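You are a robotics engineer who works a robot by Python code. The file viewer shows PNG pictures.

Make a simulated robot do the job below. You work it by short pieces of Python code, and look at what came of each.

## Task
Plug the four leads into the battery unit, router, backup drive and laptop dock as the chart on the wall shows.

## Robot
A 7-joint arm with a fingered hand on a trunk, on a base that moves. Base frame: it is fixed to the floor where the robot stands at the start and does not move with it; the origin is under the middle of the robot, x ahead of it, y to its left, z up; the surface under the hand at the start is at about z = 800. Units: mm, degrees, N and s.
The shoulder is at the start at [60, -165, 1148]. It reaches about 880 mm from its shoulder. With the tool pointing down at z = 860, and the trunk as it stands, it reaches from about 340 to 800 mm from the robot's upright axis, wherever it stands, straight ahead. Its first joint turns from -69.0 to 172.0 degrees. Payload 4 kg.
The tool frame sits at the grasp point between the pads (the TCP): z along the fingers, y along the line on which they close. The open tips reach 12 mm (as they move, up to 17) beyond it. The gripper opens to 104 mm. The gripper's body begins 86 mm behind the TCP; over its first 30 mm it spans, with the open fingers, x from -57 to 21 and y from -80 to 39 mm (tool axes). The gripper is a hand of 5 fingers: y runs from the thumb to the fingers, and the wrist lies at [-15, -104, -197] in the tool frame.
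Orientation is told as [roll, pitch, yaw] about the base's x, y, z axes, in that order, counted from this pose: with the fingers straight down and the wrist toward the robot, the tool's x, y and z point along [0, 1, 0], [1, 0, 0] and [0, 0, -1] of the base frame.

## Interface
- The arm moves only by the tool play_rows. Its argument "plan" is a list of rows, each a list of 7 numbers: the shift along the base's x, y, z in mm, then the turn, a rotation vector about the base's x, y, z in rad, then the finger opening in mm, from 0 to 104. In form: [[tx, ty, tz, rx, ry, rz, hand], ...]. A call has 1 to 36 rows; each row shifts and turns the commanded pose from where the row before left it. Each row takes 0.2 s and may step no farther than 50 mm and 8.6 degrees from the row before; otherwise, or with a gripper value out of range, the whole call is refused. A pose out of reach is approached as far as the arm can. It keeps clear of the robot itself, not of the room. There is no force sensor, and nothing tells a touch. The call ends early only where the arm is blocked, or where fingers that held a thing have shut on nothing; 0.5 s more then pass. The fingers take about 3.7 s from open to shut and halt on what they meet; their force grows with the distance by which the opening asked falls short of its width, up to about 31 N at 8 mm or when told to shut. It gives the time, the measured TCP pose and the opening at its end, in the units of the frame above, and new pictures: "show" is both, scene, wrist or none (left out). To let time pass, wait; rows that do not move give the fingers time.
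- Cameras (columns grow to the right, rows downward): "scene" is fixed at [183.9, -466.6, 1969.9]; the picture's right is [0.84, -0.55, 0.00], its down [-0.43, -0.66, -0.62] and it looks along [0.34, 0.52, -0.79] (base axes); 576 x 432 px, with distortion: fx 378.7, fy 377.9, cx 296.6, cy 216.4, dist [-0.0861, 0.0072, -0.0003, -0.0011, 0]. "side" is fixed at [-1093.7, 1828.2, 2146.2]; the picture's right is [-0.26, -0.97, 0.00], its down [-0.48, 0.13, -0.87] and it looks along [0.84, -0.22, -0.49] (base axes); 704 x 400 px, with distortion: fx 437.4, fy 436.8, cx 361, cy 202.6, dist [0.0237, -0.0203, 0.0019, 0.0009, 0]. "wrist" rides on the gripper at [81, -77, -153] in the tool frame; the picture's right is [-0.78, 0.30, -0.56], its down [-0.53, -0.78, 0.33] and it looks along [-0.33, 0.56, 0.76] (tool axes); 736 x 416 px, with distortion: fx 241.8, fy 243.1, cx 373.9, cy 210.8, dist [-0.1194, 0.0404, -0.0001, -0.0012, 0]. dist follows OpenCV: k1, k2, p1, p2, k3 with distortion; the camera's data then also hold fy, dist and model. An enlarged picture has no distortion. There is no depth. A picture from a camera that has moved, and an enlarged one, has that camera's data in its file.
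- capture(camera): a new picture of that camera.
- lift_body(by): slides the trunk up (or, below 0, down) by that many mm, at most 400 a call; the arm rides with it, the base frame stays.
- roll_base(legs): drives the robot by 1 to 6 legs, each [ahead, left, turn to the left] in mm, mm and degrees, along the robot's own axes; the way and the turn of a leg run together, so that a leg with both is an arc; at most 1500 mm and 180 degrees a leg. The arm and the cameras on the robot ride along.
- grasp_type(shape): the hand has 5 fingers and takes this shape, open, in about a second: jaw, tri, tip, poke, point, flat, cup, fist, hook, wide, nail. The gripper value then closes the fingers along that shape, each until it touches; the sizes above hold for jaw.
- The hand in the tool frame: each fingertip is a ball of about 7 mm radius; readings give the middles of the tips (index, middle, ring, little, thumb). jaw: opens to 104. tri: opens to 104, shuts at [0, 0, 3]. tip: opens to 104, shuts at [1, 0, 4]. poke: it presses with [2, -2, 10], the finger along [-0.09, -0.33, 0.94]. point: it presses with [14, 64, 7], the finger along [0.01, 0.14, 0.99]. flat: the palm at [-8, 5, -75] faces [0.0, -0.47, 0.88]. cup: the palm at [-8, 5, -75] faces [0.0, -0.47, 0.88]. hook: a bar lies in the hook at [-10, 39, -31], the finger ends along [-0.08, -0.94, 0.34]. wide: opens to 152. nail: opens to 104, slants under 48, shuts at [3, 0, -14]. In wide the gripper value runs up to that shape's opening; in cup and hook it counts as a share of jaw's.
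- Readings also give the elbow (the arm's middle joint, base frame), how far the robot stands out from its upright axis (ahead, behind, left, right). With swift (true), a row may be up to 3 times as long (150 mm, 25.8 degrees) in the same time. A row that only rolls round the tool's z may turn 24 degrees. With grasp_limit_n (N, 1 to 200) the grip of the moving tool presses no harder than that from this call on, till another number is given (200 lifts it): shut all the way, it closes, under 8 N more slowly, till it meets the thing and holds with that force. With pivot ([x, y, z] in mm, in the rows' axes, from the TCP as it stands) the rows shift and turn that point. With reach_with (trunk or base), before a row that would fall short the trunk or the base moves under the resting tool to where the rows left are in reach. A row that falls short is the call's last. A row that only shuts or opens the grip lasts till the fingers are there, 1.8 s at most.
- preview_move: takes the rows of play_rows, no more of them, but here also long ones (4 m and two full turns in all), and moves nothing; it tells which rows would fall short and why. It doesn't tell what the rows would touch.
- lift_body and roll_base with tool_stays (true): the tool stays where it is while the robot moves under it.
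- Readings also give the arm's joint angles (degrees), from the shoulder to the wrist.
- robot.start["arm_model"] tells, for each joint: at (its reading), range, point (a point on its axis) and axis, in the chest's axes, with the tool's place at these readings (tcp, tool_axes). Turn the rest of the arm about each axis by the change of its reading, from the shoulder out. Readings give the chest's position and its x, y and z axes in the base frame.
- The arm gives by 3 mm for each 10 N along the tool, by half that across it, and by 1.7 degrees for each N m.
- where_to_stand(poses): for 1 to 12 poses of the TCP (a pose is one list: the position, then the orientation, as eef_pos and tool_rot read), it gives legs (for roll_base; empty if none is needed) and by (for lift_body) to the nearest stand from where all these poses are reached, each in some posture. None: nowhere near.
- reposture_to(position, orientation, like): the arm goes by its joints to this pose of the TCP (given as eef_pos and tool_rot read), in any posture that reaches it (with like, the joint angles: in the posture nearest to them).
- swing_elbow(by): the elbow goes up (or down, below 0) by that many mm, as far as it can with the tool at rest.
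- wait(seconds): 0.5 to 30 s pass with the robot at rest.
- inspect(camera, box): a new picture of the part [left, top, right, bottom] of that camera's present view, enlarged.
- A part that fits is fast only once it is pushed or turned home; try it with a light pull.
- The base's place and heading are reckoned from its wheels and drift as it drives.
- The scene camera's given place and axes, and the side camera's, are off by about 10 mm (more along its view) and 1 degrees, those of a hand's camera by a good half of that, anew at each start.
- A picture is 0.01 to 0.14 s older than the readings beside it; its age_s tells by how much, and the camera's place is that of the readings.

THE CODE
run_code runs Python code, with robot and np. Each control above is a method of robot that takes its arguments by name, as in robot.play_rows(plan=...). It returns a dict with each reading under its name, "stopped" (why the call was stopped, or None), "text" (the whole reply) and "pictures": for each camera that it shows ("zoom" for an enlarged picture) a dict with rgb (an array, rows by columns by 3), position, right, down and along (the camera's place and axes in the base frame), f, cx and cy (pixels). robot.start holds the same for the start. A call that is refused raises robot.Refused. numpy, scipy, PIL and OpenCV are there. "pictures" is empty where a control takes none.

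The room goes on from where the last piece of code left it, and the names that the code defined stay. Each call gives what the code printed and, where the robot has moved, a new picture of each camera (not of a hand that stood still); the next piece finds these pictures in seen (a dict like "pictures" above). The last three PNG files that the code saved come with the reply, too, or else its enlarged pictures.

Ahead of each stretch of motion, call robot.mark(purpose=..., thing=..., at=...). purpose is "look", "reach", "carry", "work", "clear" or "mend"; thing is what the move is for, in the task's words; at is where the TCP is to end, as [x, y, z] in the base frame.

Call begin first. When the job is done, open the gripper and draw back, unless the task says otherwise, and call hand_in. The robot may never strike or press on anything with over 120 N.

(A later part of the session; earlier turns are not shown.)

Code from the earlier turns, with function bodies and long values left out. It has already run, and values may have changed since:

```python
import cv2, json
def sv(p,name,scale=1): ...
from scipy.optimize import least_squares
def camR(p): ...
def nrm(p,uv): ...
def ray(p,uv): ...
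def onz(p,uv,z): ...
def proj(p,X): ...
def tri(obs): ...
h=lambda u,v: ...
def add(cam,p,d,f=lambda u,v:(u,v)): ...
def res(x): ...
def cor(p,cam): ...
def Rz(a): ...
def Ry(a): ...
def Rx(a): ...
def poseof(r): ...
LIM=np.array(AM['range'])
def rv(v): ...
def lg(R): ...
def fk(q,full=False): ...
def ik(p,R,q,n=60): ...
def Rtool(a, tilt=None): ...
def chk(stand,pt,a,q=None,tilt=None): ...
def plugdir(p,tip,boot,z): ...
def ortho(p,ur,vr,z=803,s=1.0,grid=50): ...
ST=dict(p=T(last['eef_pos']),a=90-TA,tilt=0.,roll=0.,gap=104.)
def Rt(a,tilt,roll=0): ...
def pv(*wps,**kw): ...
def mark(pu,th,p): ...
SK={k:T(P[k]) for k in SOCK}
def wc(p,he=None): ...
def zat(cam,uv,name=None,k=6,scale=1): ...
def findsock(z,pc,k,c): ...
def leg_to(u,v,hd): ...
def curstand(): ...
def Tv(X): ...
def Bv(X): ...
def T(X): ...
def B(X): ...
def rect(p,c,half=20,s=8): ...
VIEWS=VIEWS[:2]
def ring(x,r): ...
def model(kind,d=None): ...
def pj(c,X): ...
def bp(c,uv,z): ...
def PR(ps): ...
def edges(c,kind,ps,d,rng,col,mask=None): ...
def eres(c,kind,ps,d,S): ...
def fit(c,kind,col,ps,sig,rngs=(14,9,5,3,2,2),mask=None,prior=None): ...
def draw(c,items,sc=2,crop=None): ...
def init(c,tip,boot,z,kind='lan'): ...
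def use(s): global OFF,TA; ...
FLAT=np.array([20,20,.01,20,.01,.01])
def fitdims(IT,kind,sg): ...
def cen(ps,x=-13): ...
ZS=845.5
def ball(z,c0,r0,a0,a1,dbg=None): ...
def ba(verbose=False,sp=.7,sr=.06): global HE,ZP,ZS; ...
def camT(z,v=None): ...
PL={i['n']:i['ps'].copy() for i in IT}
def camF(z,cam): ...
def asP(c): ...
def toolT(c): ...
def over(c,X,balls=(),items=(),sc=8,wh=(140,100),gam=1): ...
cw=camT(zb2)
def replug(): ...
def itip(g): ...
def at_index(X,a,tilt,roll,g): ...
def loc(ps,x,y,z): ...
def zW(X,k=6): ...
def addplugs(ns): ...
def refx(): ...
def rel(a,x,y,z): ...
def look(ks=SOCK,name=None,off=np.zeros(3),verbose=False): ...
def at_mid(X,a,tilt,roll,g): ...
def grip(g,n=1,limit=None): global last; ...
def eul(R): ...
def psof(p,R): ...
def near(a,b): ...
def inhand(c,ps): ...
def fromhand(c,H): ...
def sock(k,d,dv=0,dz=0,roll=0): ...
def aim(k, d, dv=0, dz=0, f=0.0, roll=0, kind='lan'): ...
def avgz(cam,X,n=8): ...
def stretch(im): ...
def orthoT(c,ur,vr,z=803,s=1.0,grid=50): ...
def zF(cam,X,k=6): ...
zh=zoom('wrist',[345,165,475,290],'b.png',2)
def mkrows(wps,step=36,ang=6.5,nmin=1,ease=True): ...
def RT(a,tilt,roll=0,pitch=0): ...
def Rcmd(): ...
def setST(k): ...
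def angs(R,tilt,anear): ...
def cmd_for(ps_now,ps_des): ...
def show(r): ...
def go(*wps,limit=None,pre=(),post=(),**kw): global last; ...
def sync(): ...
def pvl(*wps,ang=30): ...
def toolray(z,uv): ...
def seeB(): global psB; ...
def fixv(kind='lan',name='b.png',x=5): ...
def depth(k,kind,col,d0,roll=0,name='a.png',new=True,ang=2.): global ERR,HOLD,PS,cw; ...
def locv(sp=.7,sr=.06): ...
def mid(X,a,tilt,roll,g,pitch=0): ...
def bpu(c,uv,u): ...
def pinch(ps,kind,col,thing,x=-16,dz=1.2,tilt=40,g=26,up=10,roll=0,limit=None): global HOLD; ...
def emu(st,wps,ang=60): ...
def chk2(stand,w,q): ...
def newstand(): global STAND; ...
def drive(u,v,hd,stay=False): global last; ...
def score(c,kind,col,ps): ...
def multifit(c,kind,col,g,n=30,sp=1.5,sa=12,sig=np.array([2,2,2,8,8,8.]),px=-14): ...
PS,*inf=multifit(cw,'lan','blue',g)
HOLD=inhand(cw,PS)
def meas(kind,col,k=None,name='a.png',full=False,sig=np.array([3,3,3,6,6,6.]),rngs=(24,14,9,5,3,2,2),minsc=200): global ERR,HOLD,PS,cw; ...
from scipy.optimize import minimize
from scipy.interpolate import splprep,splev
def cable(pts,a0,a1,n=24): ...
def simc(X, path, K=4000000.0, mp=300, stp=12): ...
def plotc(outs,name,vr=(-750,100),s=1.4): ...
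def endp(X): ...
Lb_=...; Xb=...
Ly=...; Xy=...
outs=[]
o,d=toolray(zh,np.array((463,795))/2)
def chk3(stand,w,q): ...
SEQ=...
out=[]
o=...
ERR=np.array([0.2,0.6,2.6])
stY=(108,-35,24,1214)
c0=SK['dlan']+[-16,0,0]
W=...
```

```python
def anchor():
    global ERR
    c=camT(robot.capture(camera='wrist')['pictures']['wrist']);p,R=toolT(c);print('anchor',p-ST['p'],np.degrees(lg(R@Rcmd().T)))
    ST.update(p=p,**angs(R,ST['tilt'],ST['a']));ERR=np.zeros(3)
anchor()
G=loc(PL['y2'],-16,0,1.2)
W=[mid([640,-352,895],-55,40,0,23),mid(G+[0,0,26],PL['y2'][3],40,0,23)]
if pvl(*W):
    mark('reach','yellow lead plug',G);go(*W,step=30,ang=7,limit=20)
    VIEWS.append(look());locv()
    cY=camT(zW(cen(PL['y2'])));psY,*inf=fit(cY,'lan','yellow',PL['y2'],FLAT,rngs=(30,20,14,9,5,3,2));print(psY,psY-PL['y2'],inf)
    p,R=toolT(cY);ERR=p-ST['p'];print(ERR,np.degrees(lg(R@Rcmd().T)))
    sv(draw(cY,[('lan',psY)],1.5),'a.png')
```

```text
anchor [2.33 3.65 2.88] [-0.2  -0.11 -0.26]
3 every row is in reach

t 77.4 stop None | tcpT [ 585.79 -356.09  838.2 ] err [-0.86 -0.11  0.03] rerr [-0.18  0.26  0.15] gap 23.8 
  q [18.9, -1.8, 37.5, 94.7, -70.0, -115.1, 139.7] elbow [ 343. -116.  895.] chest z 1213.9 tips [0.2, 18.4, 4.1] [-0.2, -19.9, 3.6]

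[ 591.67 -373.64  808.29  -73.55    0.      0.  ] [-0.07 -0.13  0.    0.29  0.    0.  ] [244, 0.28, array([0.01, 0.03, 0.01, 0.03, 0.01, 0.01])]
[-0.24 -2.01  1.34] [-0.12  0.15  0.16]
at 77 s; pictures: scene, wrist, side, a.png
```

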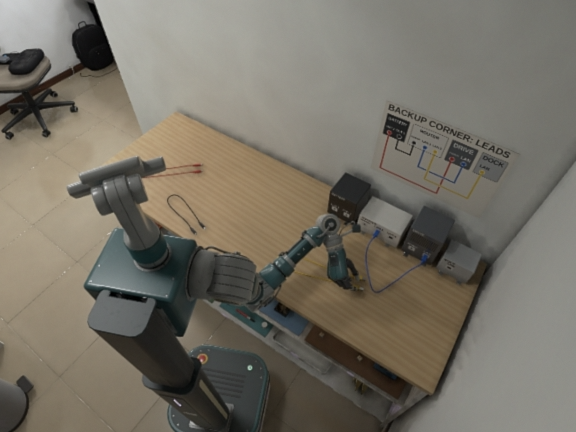

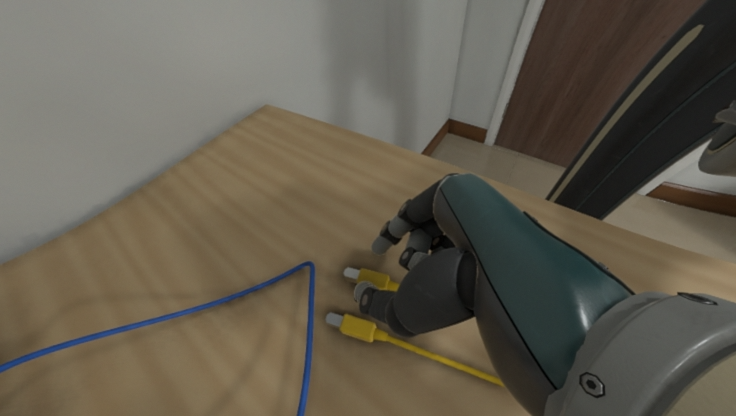

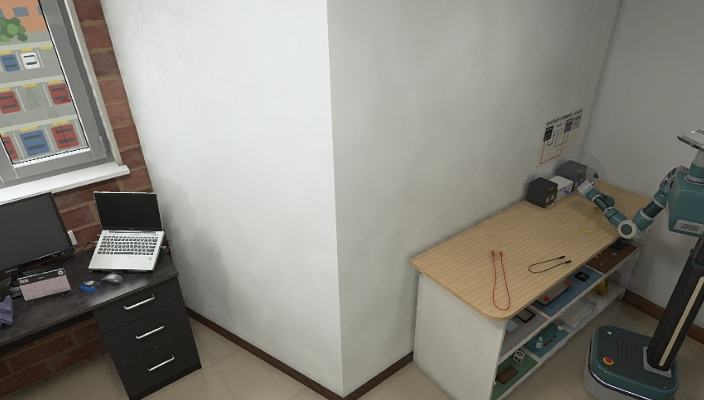

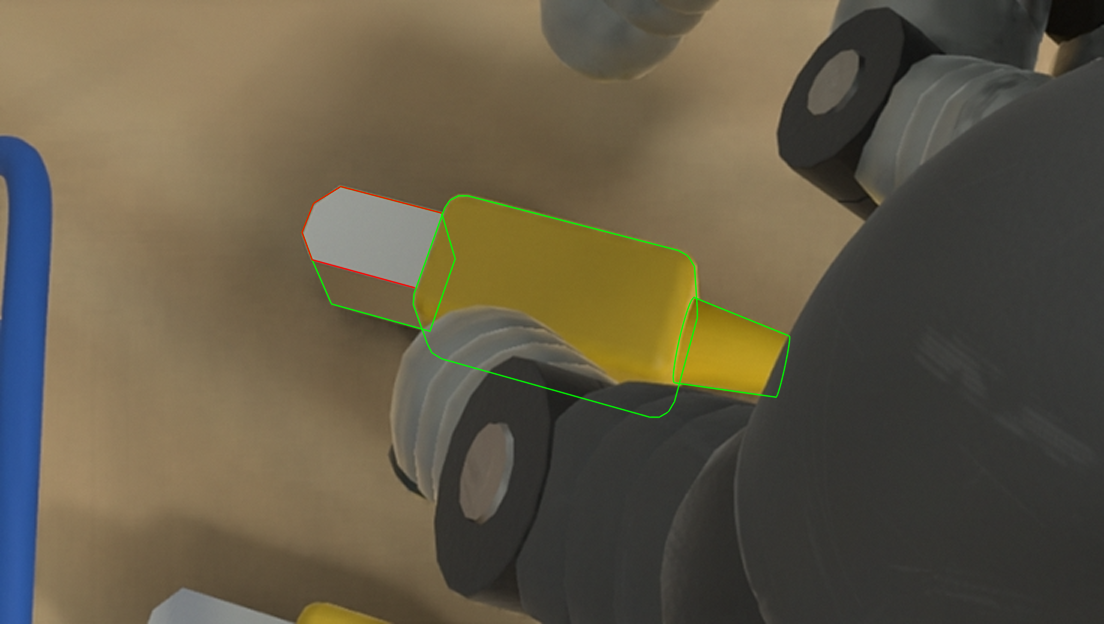

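```python
ps=psY.copy();ps[:3]=loc(psY,0,-2.5,0)
pinch(ps,'lan','yellow','yellow lead plug',x=-16.5,g=23,limit=18)
```

```text
2 every row is in reach

t 80.2 stop None | tcpT [ 584.35 -355.89  811.8 ] err [ 0.15 -1.52  0.97] rerr [-0.34  0.11 -0.25] gap 5.8 
  q [17.1, -1.4, 36.6, 91.5, -66.6, -114.1, 144.8] elbow [ 337. -122.  893.] chest z 1213.5 tips [0.6, 9.6, 3.9] [1.8, -12.9, 3.1]

plug [ 590.21 -371.91  809.53  -73.77   -0.4     1.96] score 288 [0.24, array([0.04, 0.05, 0.12, 0.12, 0.28, 0.12])] 
  moved in hand [ 1.66  1.25  1.12 -0.03 -0.75  2.12] ERR [-0.9  -0.77  1.34]
  pinch in plug [-15.77  -1.95  -0.07]
at 80 s; pictures: scene, wrist, side, a.png
```

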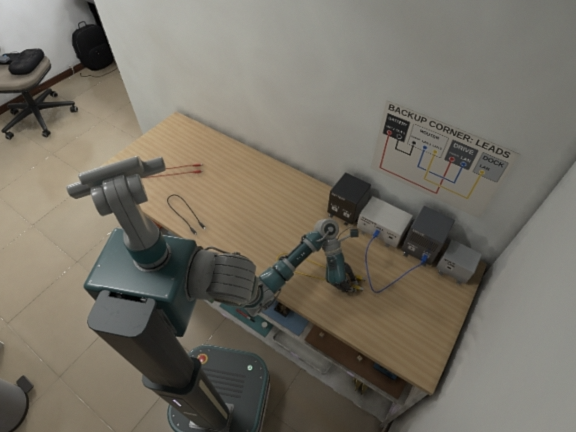

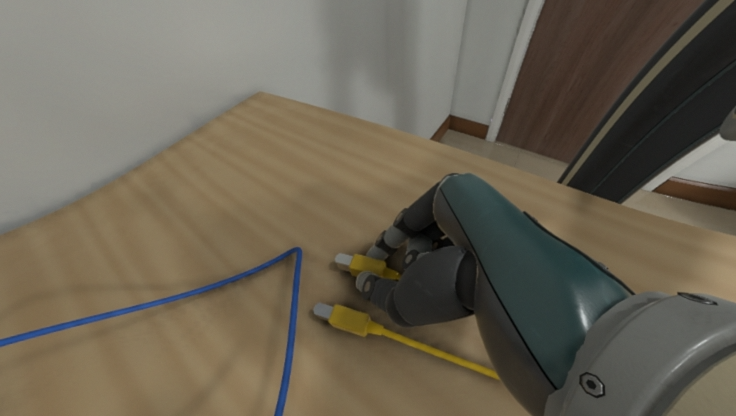

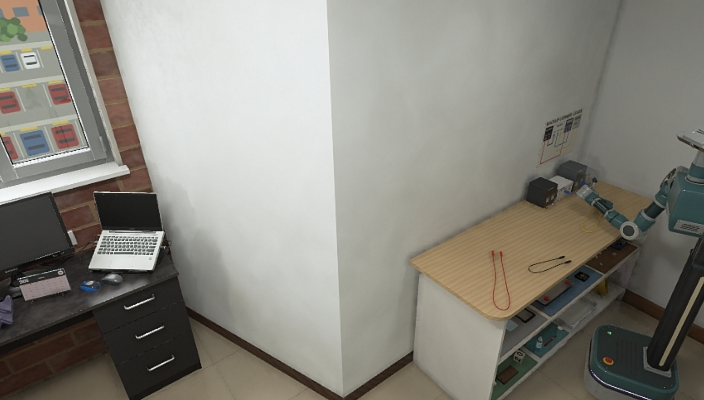

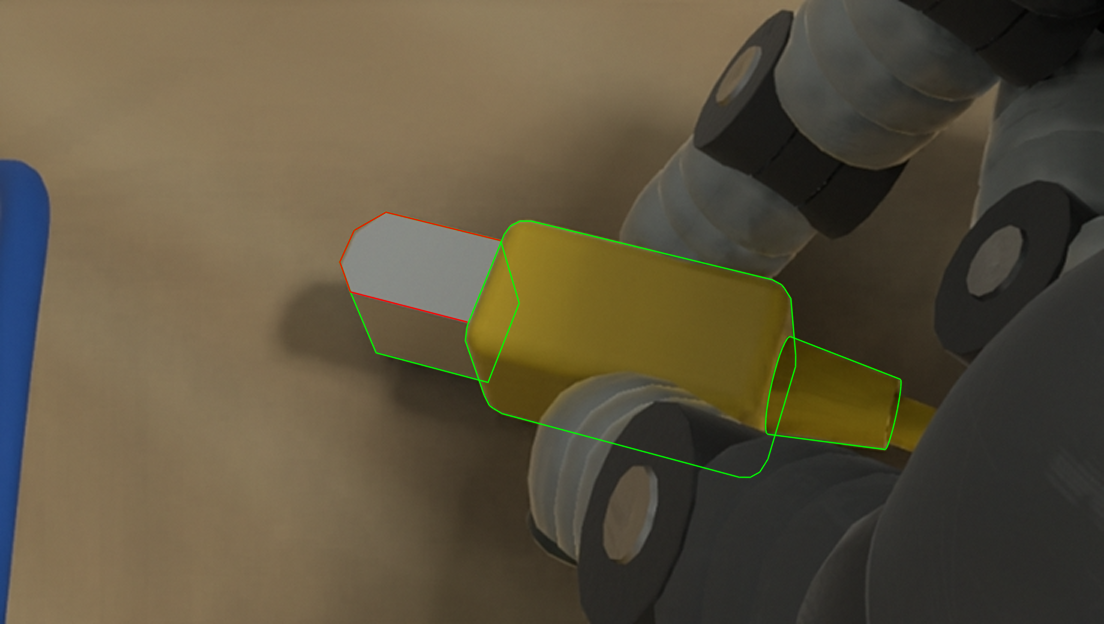

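```python
W=[cmd_for(PS,np.r_[592,-374,845,-72,0,3]),cmd_for(PS,np.r_[660,-385,885,-42,0,8]),cmd_for(PS,np.r_[755,-381,885,-10,0,40]),cmd_for(PS,sock('lan2',13+14,0,14,86))]
if pvl(*W):
    mark('carry','yellow lead plug to router LAN 2',W[-1]['p']);go(*W,step=30,ang=7.5,limit=21)
    meas('lan','yellow','lan2');print(HOLD[1].T)
    sv(orthoT(zF('scene',[640,-330,803],3.2),(430,860),(-620,-20),s=2),'b.png')
    sv(over(avgz('side',[660,-400,820],2),[690,-400,830],sc=4,wh=(330,220),gam=.8),'c.png')
```

```text
7 every row is in reach

t 84.7 stop None | tcpT [ 772.93 -376.35  856.9 ] err [-1.91  0.5  -0.12] rerr [ 0.16  0.1  -0.21] gap 5.8 
  q [23.8, 26.5, 68.9, 66.6, 36.0, -99.2, 88.6] elbow [ 417. -265.  948.] chest z 1213.9 tips [0.4, 9.6, 5.2] [1.8, -12.9, 3.1]
out1 -; out2 [ 6.7 -1.1]; rpow [ 5.2 -0.8]; lan1 -; lan2 [ 3.6 -0.7]; dpow [ 2.4 -0.5]; dlan -
  view d [ 0.93 -1.37 -0.45 -0.03 -0.01 -0.03] px 0.19
plug [ 792.84 -372.34  858.91   -1.43    1.1    88.8 ] score 256 [0.24, array([0.04, 0.13, 0.07, 0.22, 0.12, 0.13])] 
  moved in hand [ 0.68  0.34 -0.55 -1.6   1.04  2.55] ERR [-0.73  1.42  0.74]
  tip-socket [-13.25   2.26  13.12] shoulder [-26.15   2.58  12.87]
[[ 0.78 -0.01  0.63]
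 [ 0.04 -1.   -0.07]
 [ 0.63  0.08 -0.77]]
at 85 s; pictures: scene, wrist, side, a.png, b.png, c.png
```

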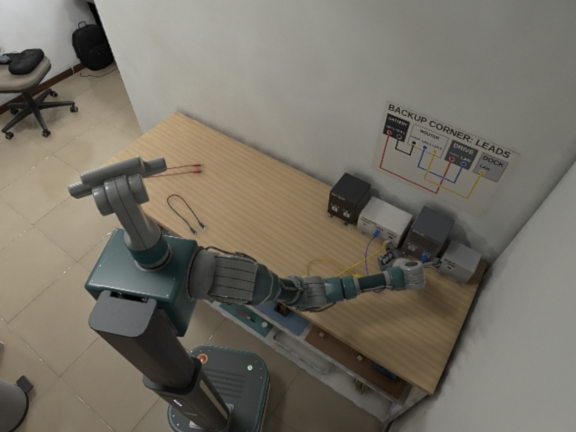

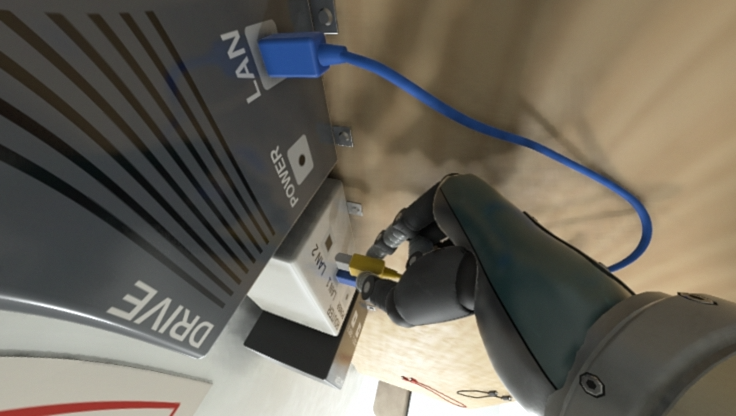

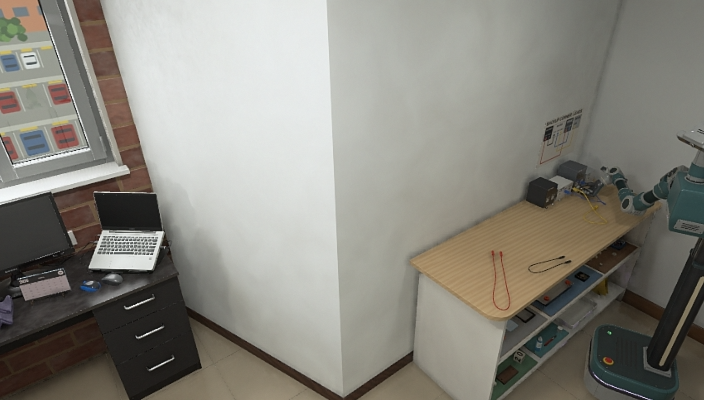

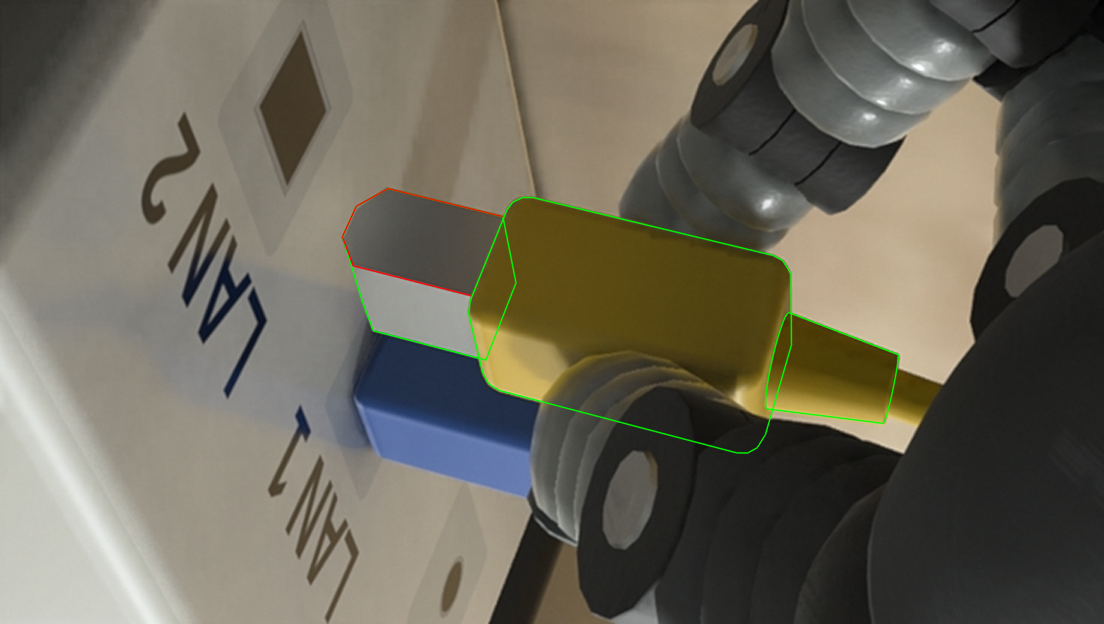

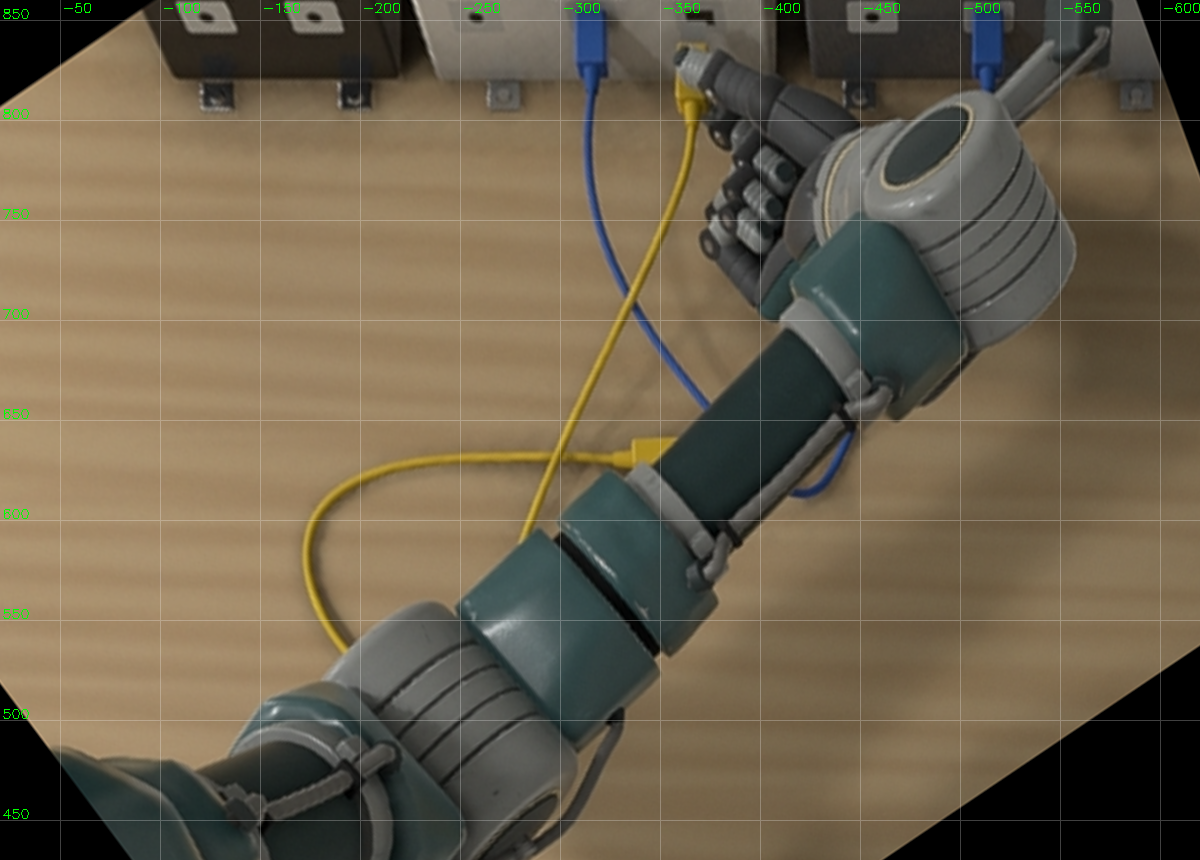

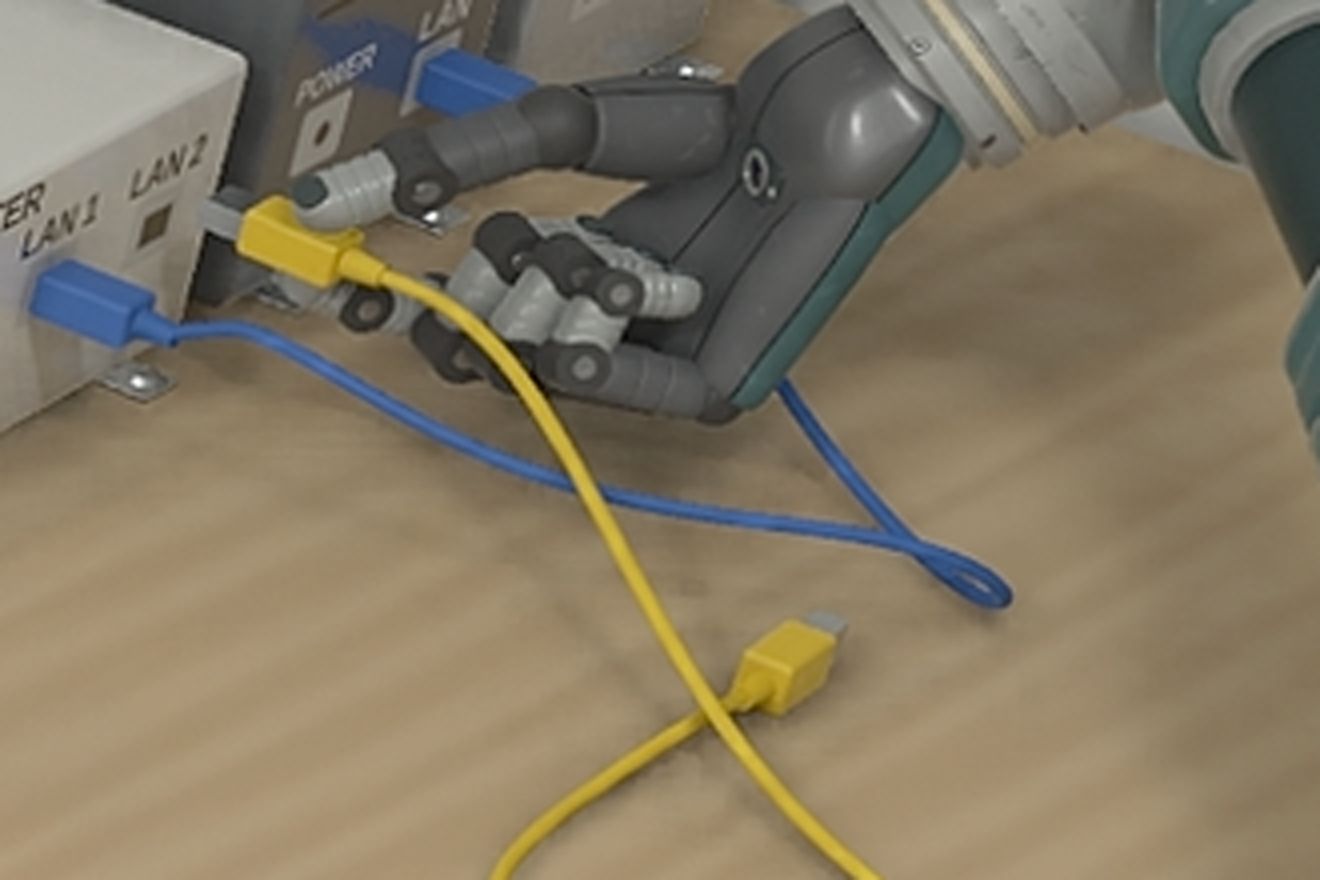

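```python
W=[aim('lan2',-8,0,1,f=1,roll=89),aim('lan2',-3,0,0,f=1,roll=89)]
mark('carry','yellow lead plug to router LAN 2',W[-1]['p']);go(*W,step=6)
meas('lan','yellow','lan2',full=True);fixv()
```

```text
t 86.6 stop None | tcpT [ 782.53 -378.89  844.7 ] err [-2.62  1.    0.21] rerr [ 0.18 -0.11 -0.08] gap 6.0 
  q [24.9, 29.1, 67.6, 59.8, 35.7, -97.2, 86.3] elbow [ 425. -277.  958.] chest z 1213.9 tips [2.2, 10.4, 5.3] [2.6, -12.2, 2.7]
out1 -; out2 -; rpow [ 1.7 -1.1]; lan1 -; lan2 -; dpow [ 0.6 -0.6]; dlan -
cost 92.6 px 0.18 max 1.08 HE [ 0.32 -5.85  4.86  0.42 -0.2   0.14] [0.28 0.22 0.39 0.03 0.02 0.05] zs,zp [846.08 808.4 ] [0.23 0.35] stand [24.12 -6.09  1.36] last d [-0.28  0.19  0.45  0.05 -0.   -0.03]
side [14.49  0.02 23.58  0.16  0.76  0.03] 0.38484324548034804
scene [-4.37  2.86 -3.65 -0.03 -0.24 -0.12] 0.09899009644149348
plug [ 804.02 -375.14  845.05  -12.43    8.35   88.93] score 221 [0.27, array([0.05, 0.18, 0.1 , 0.4 , 0.2 , 0.15])] 
  moved in hand [  0.67   0.74  -0.25 -12.43   7.97  -0.06] ERR [-0.89  1.08 -0.12]
  tip-socket [-2.5  -2.98  0.83] shoulder [-14.96  -0.23  -1.04]
at 87 s; pictures: scene, wrist, side, a.png, b.png
```

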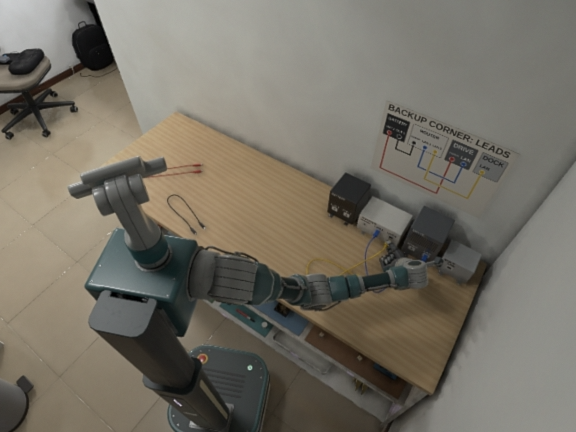

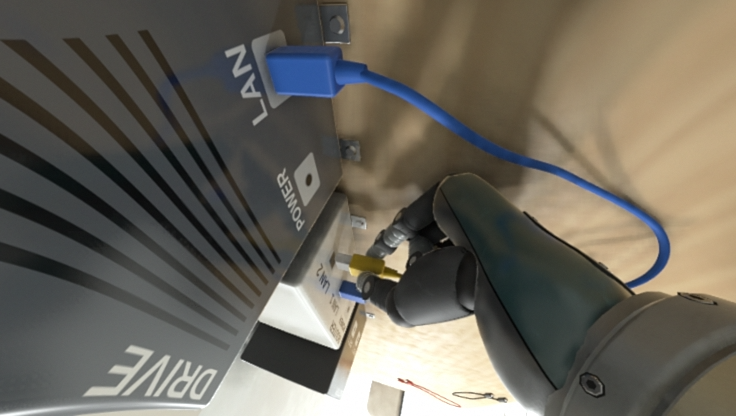

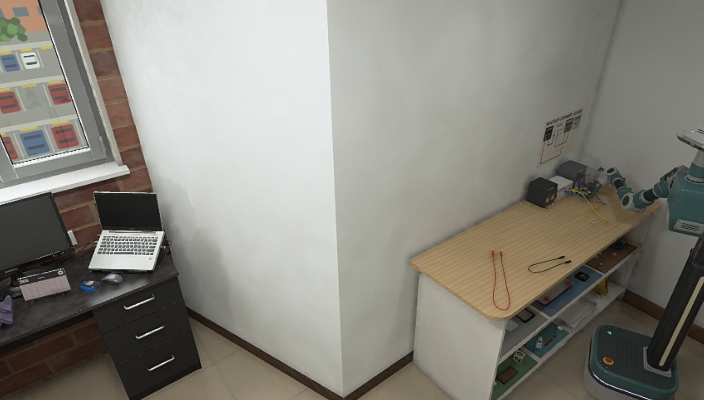

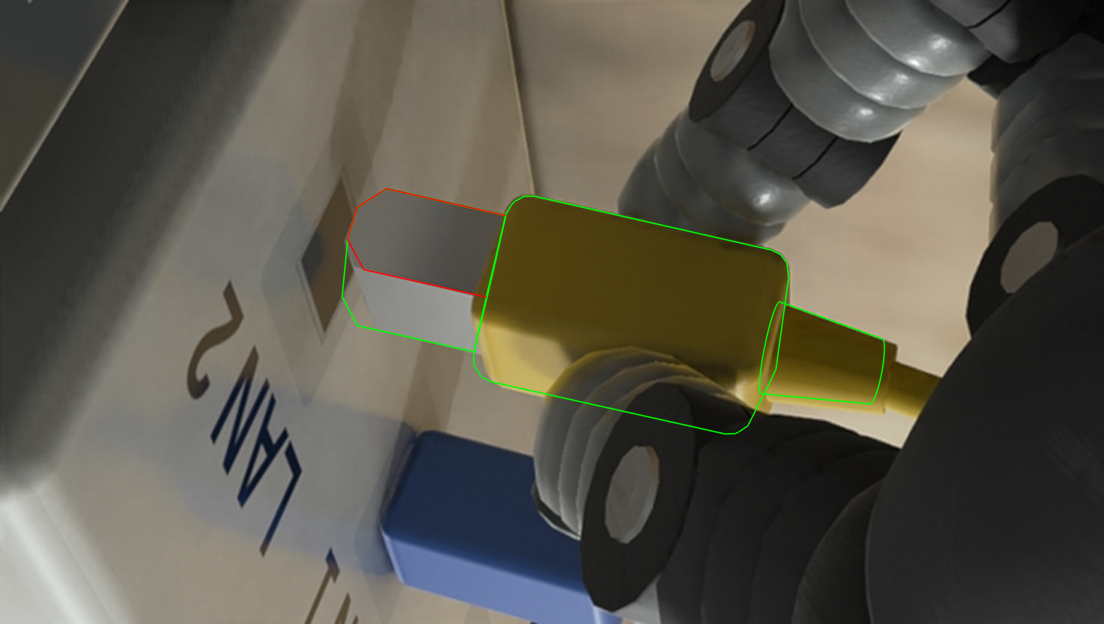

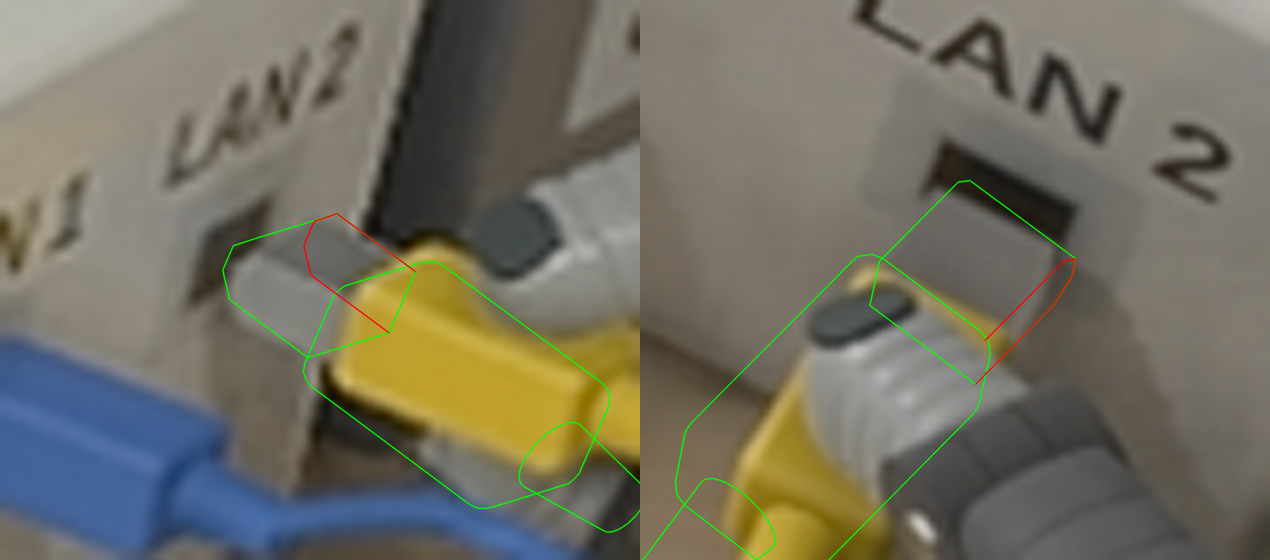

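```python
def iscol(a,col):
    r_,g_,b_=a[...,0],a[...,1],a[...,2]
    if col=='blue': return b_>r_*1.25+5
    if col=='yellow': return (b_<.57*g_)&(r_>45)
    if col=='red': return r_>1.55*g_
    return (a.max(-1)<110)&(r_<1.3*b_+6)
def edges(c,kind,ps,d,rng,col,mask=None):
    parts=model(kind,d);R=PR(ps);U=[pj(c,p@R.T+ps[:3]).astype('f4') for p in parts]
    Hs=[cv2.convexHull(u,returnPoints=False).ravel() for u in U];HP=[u[H] for u,H in zip(U,Hs)]
    if 'sm' not in c: c['sm']=cv2.GaussianBlur(c['rgb'].astype('f4'),(0,0),.8)
    S=[]
    for k,(u,H) in enumerate(zip(U,Hs)):
        cen=u[H].mean(0);E=[(i,j,1) for i,j in zip(H,np.roll(H,-1))];uu=(parts[k]@R.T+ps[:3])[:,0]
        if kind=='lan' and k==1:
            oc=(c['o']-ps[:3])@R;top=[0,4,8,10,6,2] if oc[2]>0 else [1,5,9,11,7,3];hs={frozenset(e[:2]) for e in E}
            E+=[(i,j,0) for i,j in zip(top,top[1:]) if frozenset((i,j)) not in hs]
        acc=0
        for i,j,sil in E:
            e=u[j]-u[i];l=float(np.linalg.norm(e))
            if l<1e-3: continue
            n=np.array([e[1],-e[0]])/l;n*=np.sign(n@(u[i]-cen))
            while acc<l:
                t=acc/l;acc+=2.5;x=u[i]+t*e
                if uu[i]*(1-t)+uu[j]*t>818.7: continue
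                if any(m!=k and cv2.pointPolygonTest(HP[m],(float(x[0]),float(x[1])),True)>-3 for m in range(3)): continue
                if mask is not None and mask(x): continue
                S.append((k,i,j,t,*x,*n))
            acc-=l
    if not S: return np.zeros((0,8))
    S=np.array(S);ts=np.arange(-rng-3,rng+3.01,.25);Q=(S[:,None,4:6]+ts[None,:,None]*S[:,None,6:8]).astype('f4')
    pr=cv2.remap(c['sm'],Q[...,0],Q[...,1],cv2.INTER_LINEAR,borderMode=cv2.BORDER_REPLICATE)
    g=np.linalg.norm(pr[:,16:-8]-pr[:,8:-16],axis=2);ins=pr[:,2:-22];outs=pr[:,22:-2];tt=ts[12:-12]
    if col=='black': okb=iscol(ins,col)&(outs[...,0]>ins[...,0]+6)
    else: okb=iscol(ins,col)&~iscol(outs,col)
    okc=np.where((S[:,0]!=1)[:,None],okb,~iscol(ins,col)|(col=='black'))
    sc_=g*okc*np.exp(-.5*(tt/(rng*.9))**2);b=sc_.argmax(1);gm=sc_.max(1)
    ok=(gm>7)&(b>0)&(b<len(tt)-1)
    S[:,4:6]+=tt[b][:,None]*S[:,6:8]
    return S[ok]
def jfit(cs,ws,kind,col,ps,sig=np.array([3,3,3,6,6,6.]),rngs=(4,3,2,2)):
    p0=ps.copy()
    for rng in rngs:
        Ss=[edges(c,kind,ps,None,rng,col) for c in cs];rob=lambda e:np.sign(e)*np.sqrt(np.log1p((e/(rng/4))**2))*(rng/4)/.7
        s=least_squares(lambda x:np.concatenate([w*rob(eres(c,kind,x,None,S)) for c,S,w in zip(cs,Ss,ws) if len(S)]+[(x-p0)/sig]),ps);ps=s.x
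    return ps,[len(S) for S in Ss]
def meas(kind,col,k=None,name='a.png',full=False,sig=None,minsc=200,new=True,joint=False):
    global HOLD,ERR,PS,cw,HOLD0
    if sig is None: sig=np.array([3,3,3,6,6,6. if kind=='lan' else .01])
    if new:
        HOLD0=HOLD;VIEWS.append(look())
        if full: ba();replug();refx()
        else: locv()
    p0=robot.capture(camera='wrist')['pictures']['wrist'];g=fromhand(camT(p0),HOLD0)
    cw=camT(zW(cen(g,-6)));out=[]
    for rngs,f_ in [((7,4,3,2,2),.3),((14,9,5,3,2,2),.1),((28,18,10,5,3,2,2),.1),((28,18,10,5,3,2,2),1)]:
        q=fit(cw,kind,col,g,sig*f_,rngs=rngs)[0];q,*inf=fit(cw,kind,col,q,sig,rngs=(3,2,2));out.append((score(cw,kind,col,q),q,inf))
    sc_,PS,inf=max(out,key=lambda o:o[0])
    if sc_<minsc:
        q,*i2=multifit(cw,kind,col,g);s2=score(cw,kind,col,q)
        if s2>sc_+5: sc_,PS,inf=s2,q,i2
    Ln=model(kind)[1][:,0].max()
    if joint:
        if k: print('  wrist only: tip',cen(PS,Ln)-SK[k],PS[3:])
        PS,n=jfit([cw,avgz('scene',PS[:3],2),avgz('side',PS[:3],2)],[1,1,.5],kind,col,PS,sig);print('  joint',n)
    p,R=toolT(cw);ERR=p-ST['p']
    print('plug',PS,'score',sc_,inf[1:],'\n  moved in hand',PS-g,'ERR',ERR);HOLD=inhand(cw,PS)
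    if k: print('  tip-socket',cen(PS,Ln)-SK[k],'shoulder',PS[:3]-SK[k])
    if name: sv(draw(cw,[(kind,PS)],1.5),name)
    return PS
HOLD0=inhand(cw,sock('lan2',16,0,-.8,89))
meas('lan','yellow','lan2',new=False,joint=True);fixv()
```

```text
wrist only: tip [-2.91 -1.2  -0.17] [ 0.27  1.21 87.85]
  joint [315, 44, 42]
plug [ 803.21 -376.07  845.6    -0.04    1.37   87.86] score 301 [0.24, array([0.03, 0.11, 0.06, 0.25, 0.13, 0.12])] 
  moved in hand [ 0.22 -1.16  0.31 -0.04  1.37 -1.14] ERR [-0.89  1.08 -0.12]
  tip-socket [-2.88 -1.17 -0.18] shoulder [-15.78  -1.16  -0.49]
at 87 s; pictures: a.png, b.png
```

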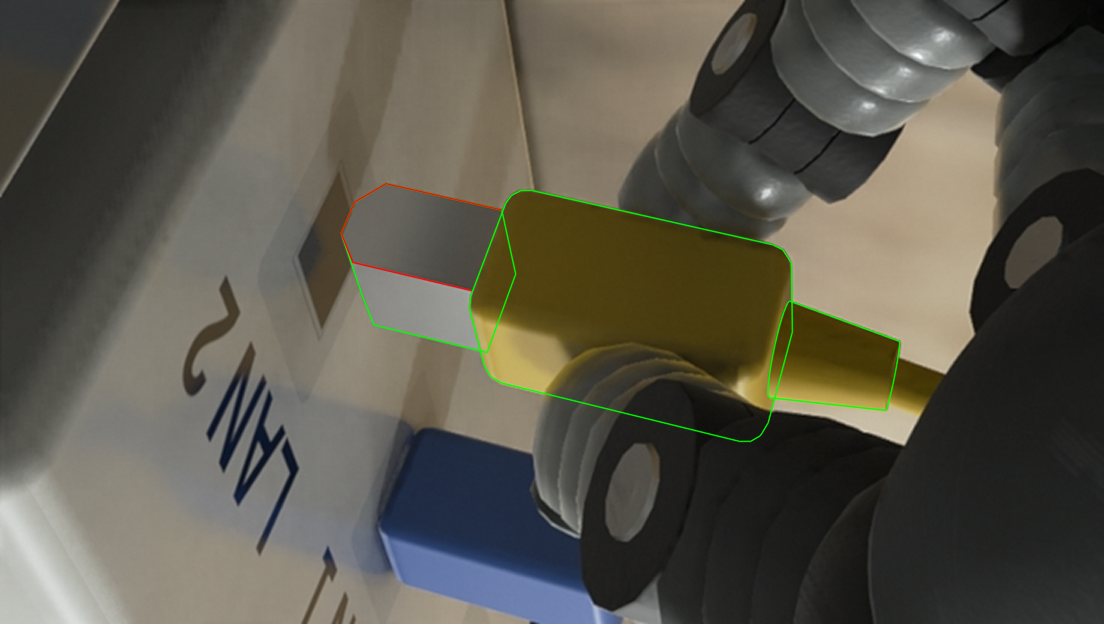

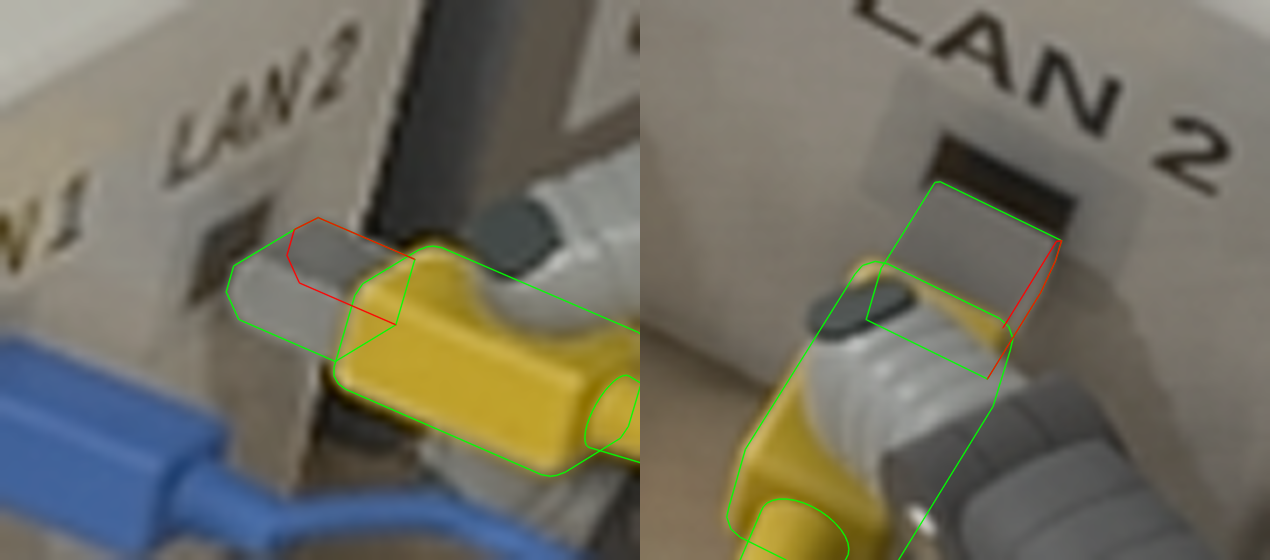

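```python
W=[aim('lan2',-1.8,0,f=1,roll=89.5),aim('lan2',-.5,0,f=1,roll=89.5),aim('lan2',4.5,.2,.2,f=1,roll=89.5)]
mark('work','yellow lead plug half into router LAN 2',W[-1]['p']+[6,0,0]);go(*W,step=2.2)
meas('lan','yellow','lan2',joint=True)
if cen(PS,12.9)[0]-819>1.6:
    go(dict(p=ST['p']+[7.5,1.8,1.3]),step=2.5)
    meas('lan','yellow','lan2',joint=True,minsc=120)
fixv()
```

```text
t 88.1 stop None | tcpT [ 789.97 -379.03  844.2 ] err [-2.97  0.11 -1.33] rerr [-0.12  0.19 -0.03] gap 6.3 
  q [26.5, 30.8, 66.7, 56.2, 35.2, -97.3, 87.3] elbow [ 432. -284.  965.] chest z 1213.9 tips [3.0, 9.7, 5.0] [2.6, -12.2, 2.7]
out1 -; out2 -; rpow [-2.3  1.5]; lan1 -; lan2 -; dpow [ 1.1 -0.4]; dlan -
  view d [ 0.76 -0.05  0.22 -0.1  -0.01  0.14] px 0.43
  wrist only: tip [3.41 0.62 1.02] [ 2.52  1.11 87.73]
  joint [243, 29, 29]
plug [ 809.53 -374.64  846.76    2.69    1.03   87.77] score 226 [0.24, array([0.03, 0.18, 0.09, 0.52, 0.26, 0.15])] 
  moved in hand [-0.13  0.23 -0.26  2.74  1.38 -1.53] ERR [-1.97  0.99  0.54]
  tip-socket [3.43 0.87 0.9 ] shoulder [-9.46  0.27  0.66]
t 89.9 stop None | tcpT [ 796.56 -378.26  845.2 ] err [-3.88 -0.92 -1.63] rerr [-0.22  0.2  -0.03] gap 4.8 
  q [27.3, 31.3, 66.1, 55.0, 34.8, -96.5, 87.4] elbow [ 434. -286.  966.] chest z 1214.7 tips [0.4, 10.0, 4.7] [1.4, -10.7, 1.5]
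out1 -; out2 -; rpow [ 2.4 -1. ]; lan1 -; lan2 -; dpow [ 0.7 -1. ]; dlan -
  view d [ 0.48  0.1   0.24 -0.01 -0.01  0.  ] px 0.03
  wrist only: tip [ 7.52 -0.45  0.34] [ 0.05 -1.58 90.22]
  joint [215, 26, 23]
plug [ 813.73 -374.96  846.58   -1.4    -0.84   90.32] score 199 [0.24, array([0.03, 0.17, 0.08, 0.41, 0.2 , 0.19])] 
  moved in hand [-1.48 -0.22 -0.8  -4.04 -1.83  2.65] ERR [-3.79 -0.89 -0.12]
  tip-socket [ 7.64 -0.36  0.29] shoulder [-5.26 -0.05  0.49]
at 90 s; pictures: scene, wrist, side, a.png, b.png
```

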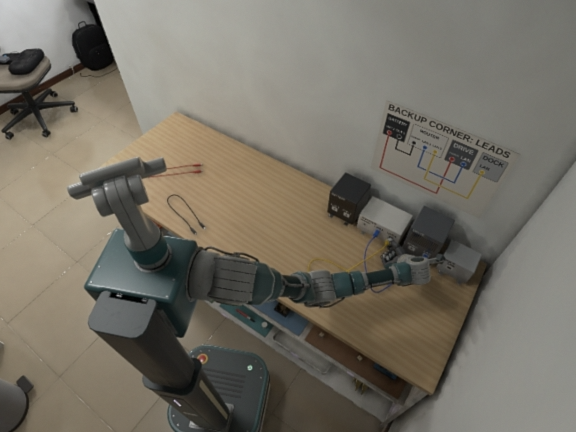

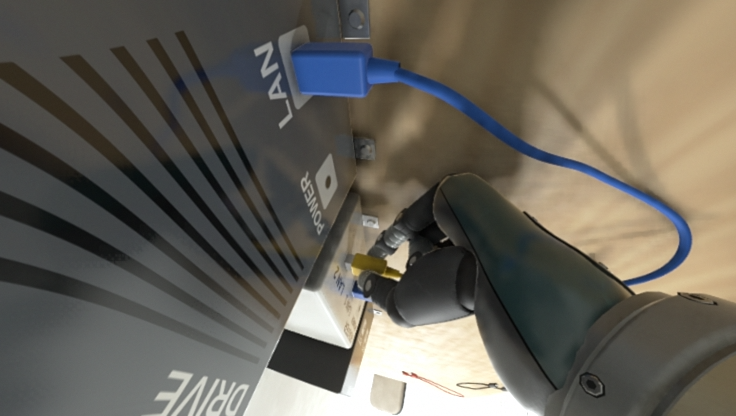

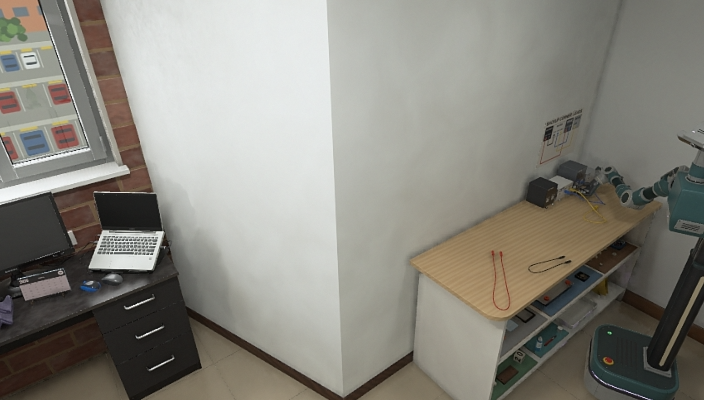

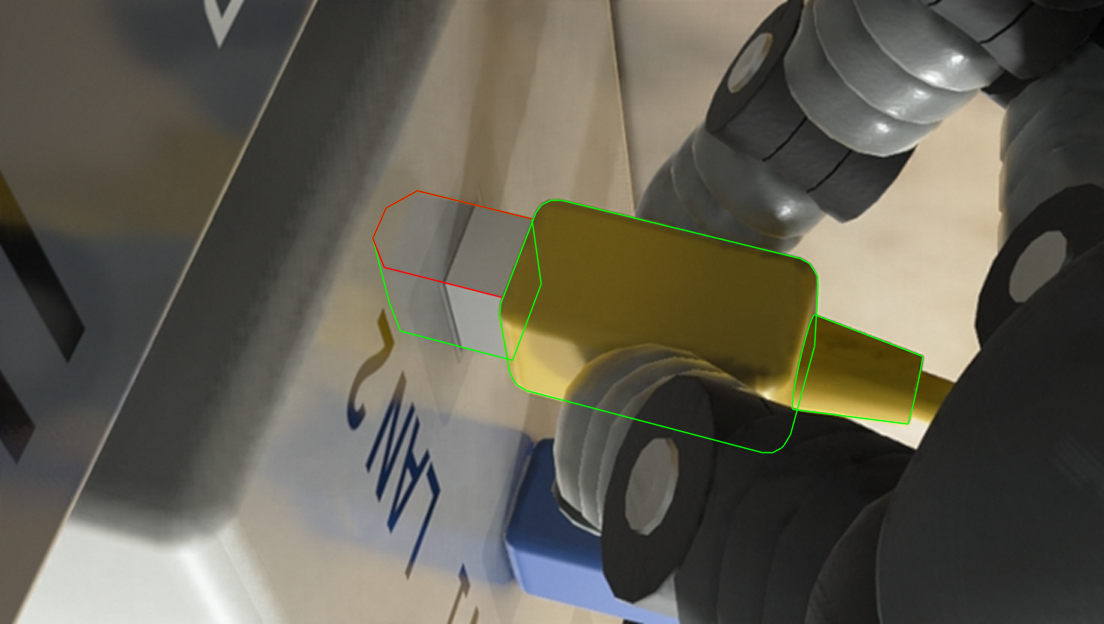

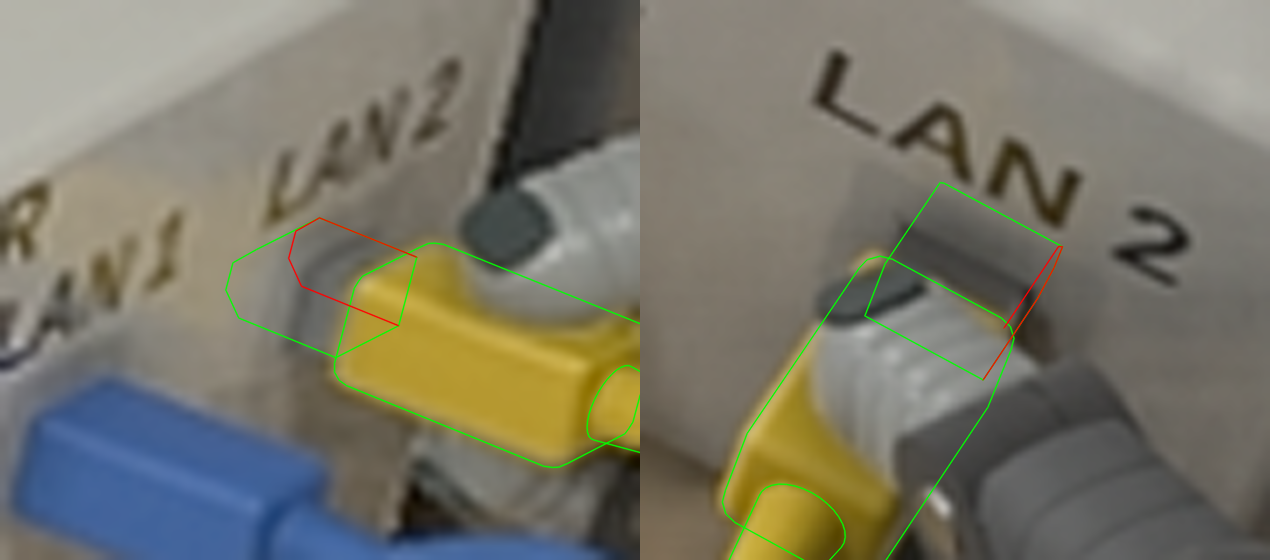

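```python
w=dict(p=ST['p']+[-4.3,-1.8,-.7]);mark('reach','yellow lead plug, regrip from above',SK['lan2']+[-23,0,3]);go(w,step=3.5)
meas('lan','yellow','lan2',minsc=120,name=None)
if cen(PS,12.9)[0]-819>6.5:
    ERR=np.array([-.9,1.0,.4]);c0=np.r_[PS[0]-16.5,SK['lan2'][1],ZS]
    W=[mid(c0+[0,-1.1,-1.1],0,40,45,29),mid(c0+[0,-1.6,0],0,40,0,29)]
    if pvl(*W):
        go(*W,pre=[29],ang=7.5)
        VIEWS.append(look());locv();c=camT(robot.capture(camera='wrist')['pictures']['wrist']);HOLD0=inhand(c,PS)
        meas('lan','yellow','lan2',minsc=120,new=False);print('pinch in plug',(np.array([0,0,3.5])-HOLD[0])@HOLD[1])
```

```text
t 91.4 stop None | tcpT [ 793.84 -378.46  844.4 ] err [-2.3   0.68 -1.73] rerr [-0.07  0.06 -0.13] gap 7.0 
  q [26.9, 31.2, 66.5, 55.4, 35.2, -96.9, 87.2] elbow [ 432. -285.  965.] chest z 1214.9 tips [1.8, 9.4, 3.9] [2.4, -13.5, 3.1]
out1 -; out2 -; rpow -; lan1 -; lan2 -; dpow [ 2.1 -0.1]; dlan -
  view d [ 0.57 -1.08 -0.76 -0.02 -0.   -0.01] px 0.04
plug [ 813.18 -376.54  847.42    3.31   -1.97   90.38] score 209 [0.24, array([0.04, 0.17, 0.08, 0.48, 0.23, 0.19])] 
  moved in hand [ 1.34 -0.03  1.07  4.55 -1.26 -0.1 ] ERR [-1.38 -0.69  0.3 ]
  tip-socket [ 7.06 -0.89  0.88] shoulder [-5.81 -1.63  1.32]
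4 every row is in reach

t 96.4 stop None | tcpT [ 794.41 -377.18  846.9 ] err [-0.91  0.32 -1.46] rerr [ 0.2  -0.   -0.22] gap 30.2 
  q [10.1, 18.3, 29.6, 91.9, -25.0, -71.1, 99.2] elbow [ 347. -241.  904.] chest z 1213.6 tips [0.1, 22.2, 4.0] [-0.6, -22.6, 3.5]
lan1 -; lan2 -; dpow [-0.8 -0.4]; dlan -; klan [-1.2 -0.1]
  view d [ 0.32 -0.07 -0.41  0.04 -0.   -0.01] px 0.12
plug [ 813.3  -374.35  848.23    1.41   -3.49   90.31] score 269 [0.23, array([0.04, 0.09, 0.22, 0.18, 0.43, 0.32])] 
  moved in hand [ 0.12  2.19  0.82 -1.9  -1.52 -0.07] ERR [-0.77  0.2   0.14]
  tip-socket [7.19 0.88 1.35] shoulder [-5.69  0.56  2.14]
pinch in plug [-16.38  -3.4    2.56]
at 96 s; pictures: scene, wrist, side, a.png
```

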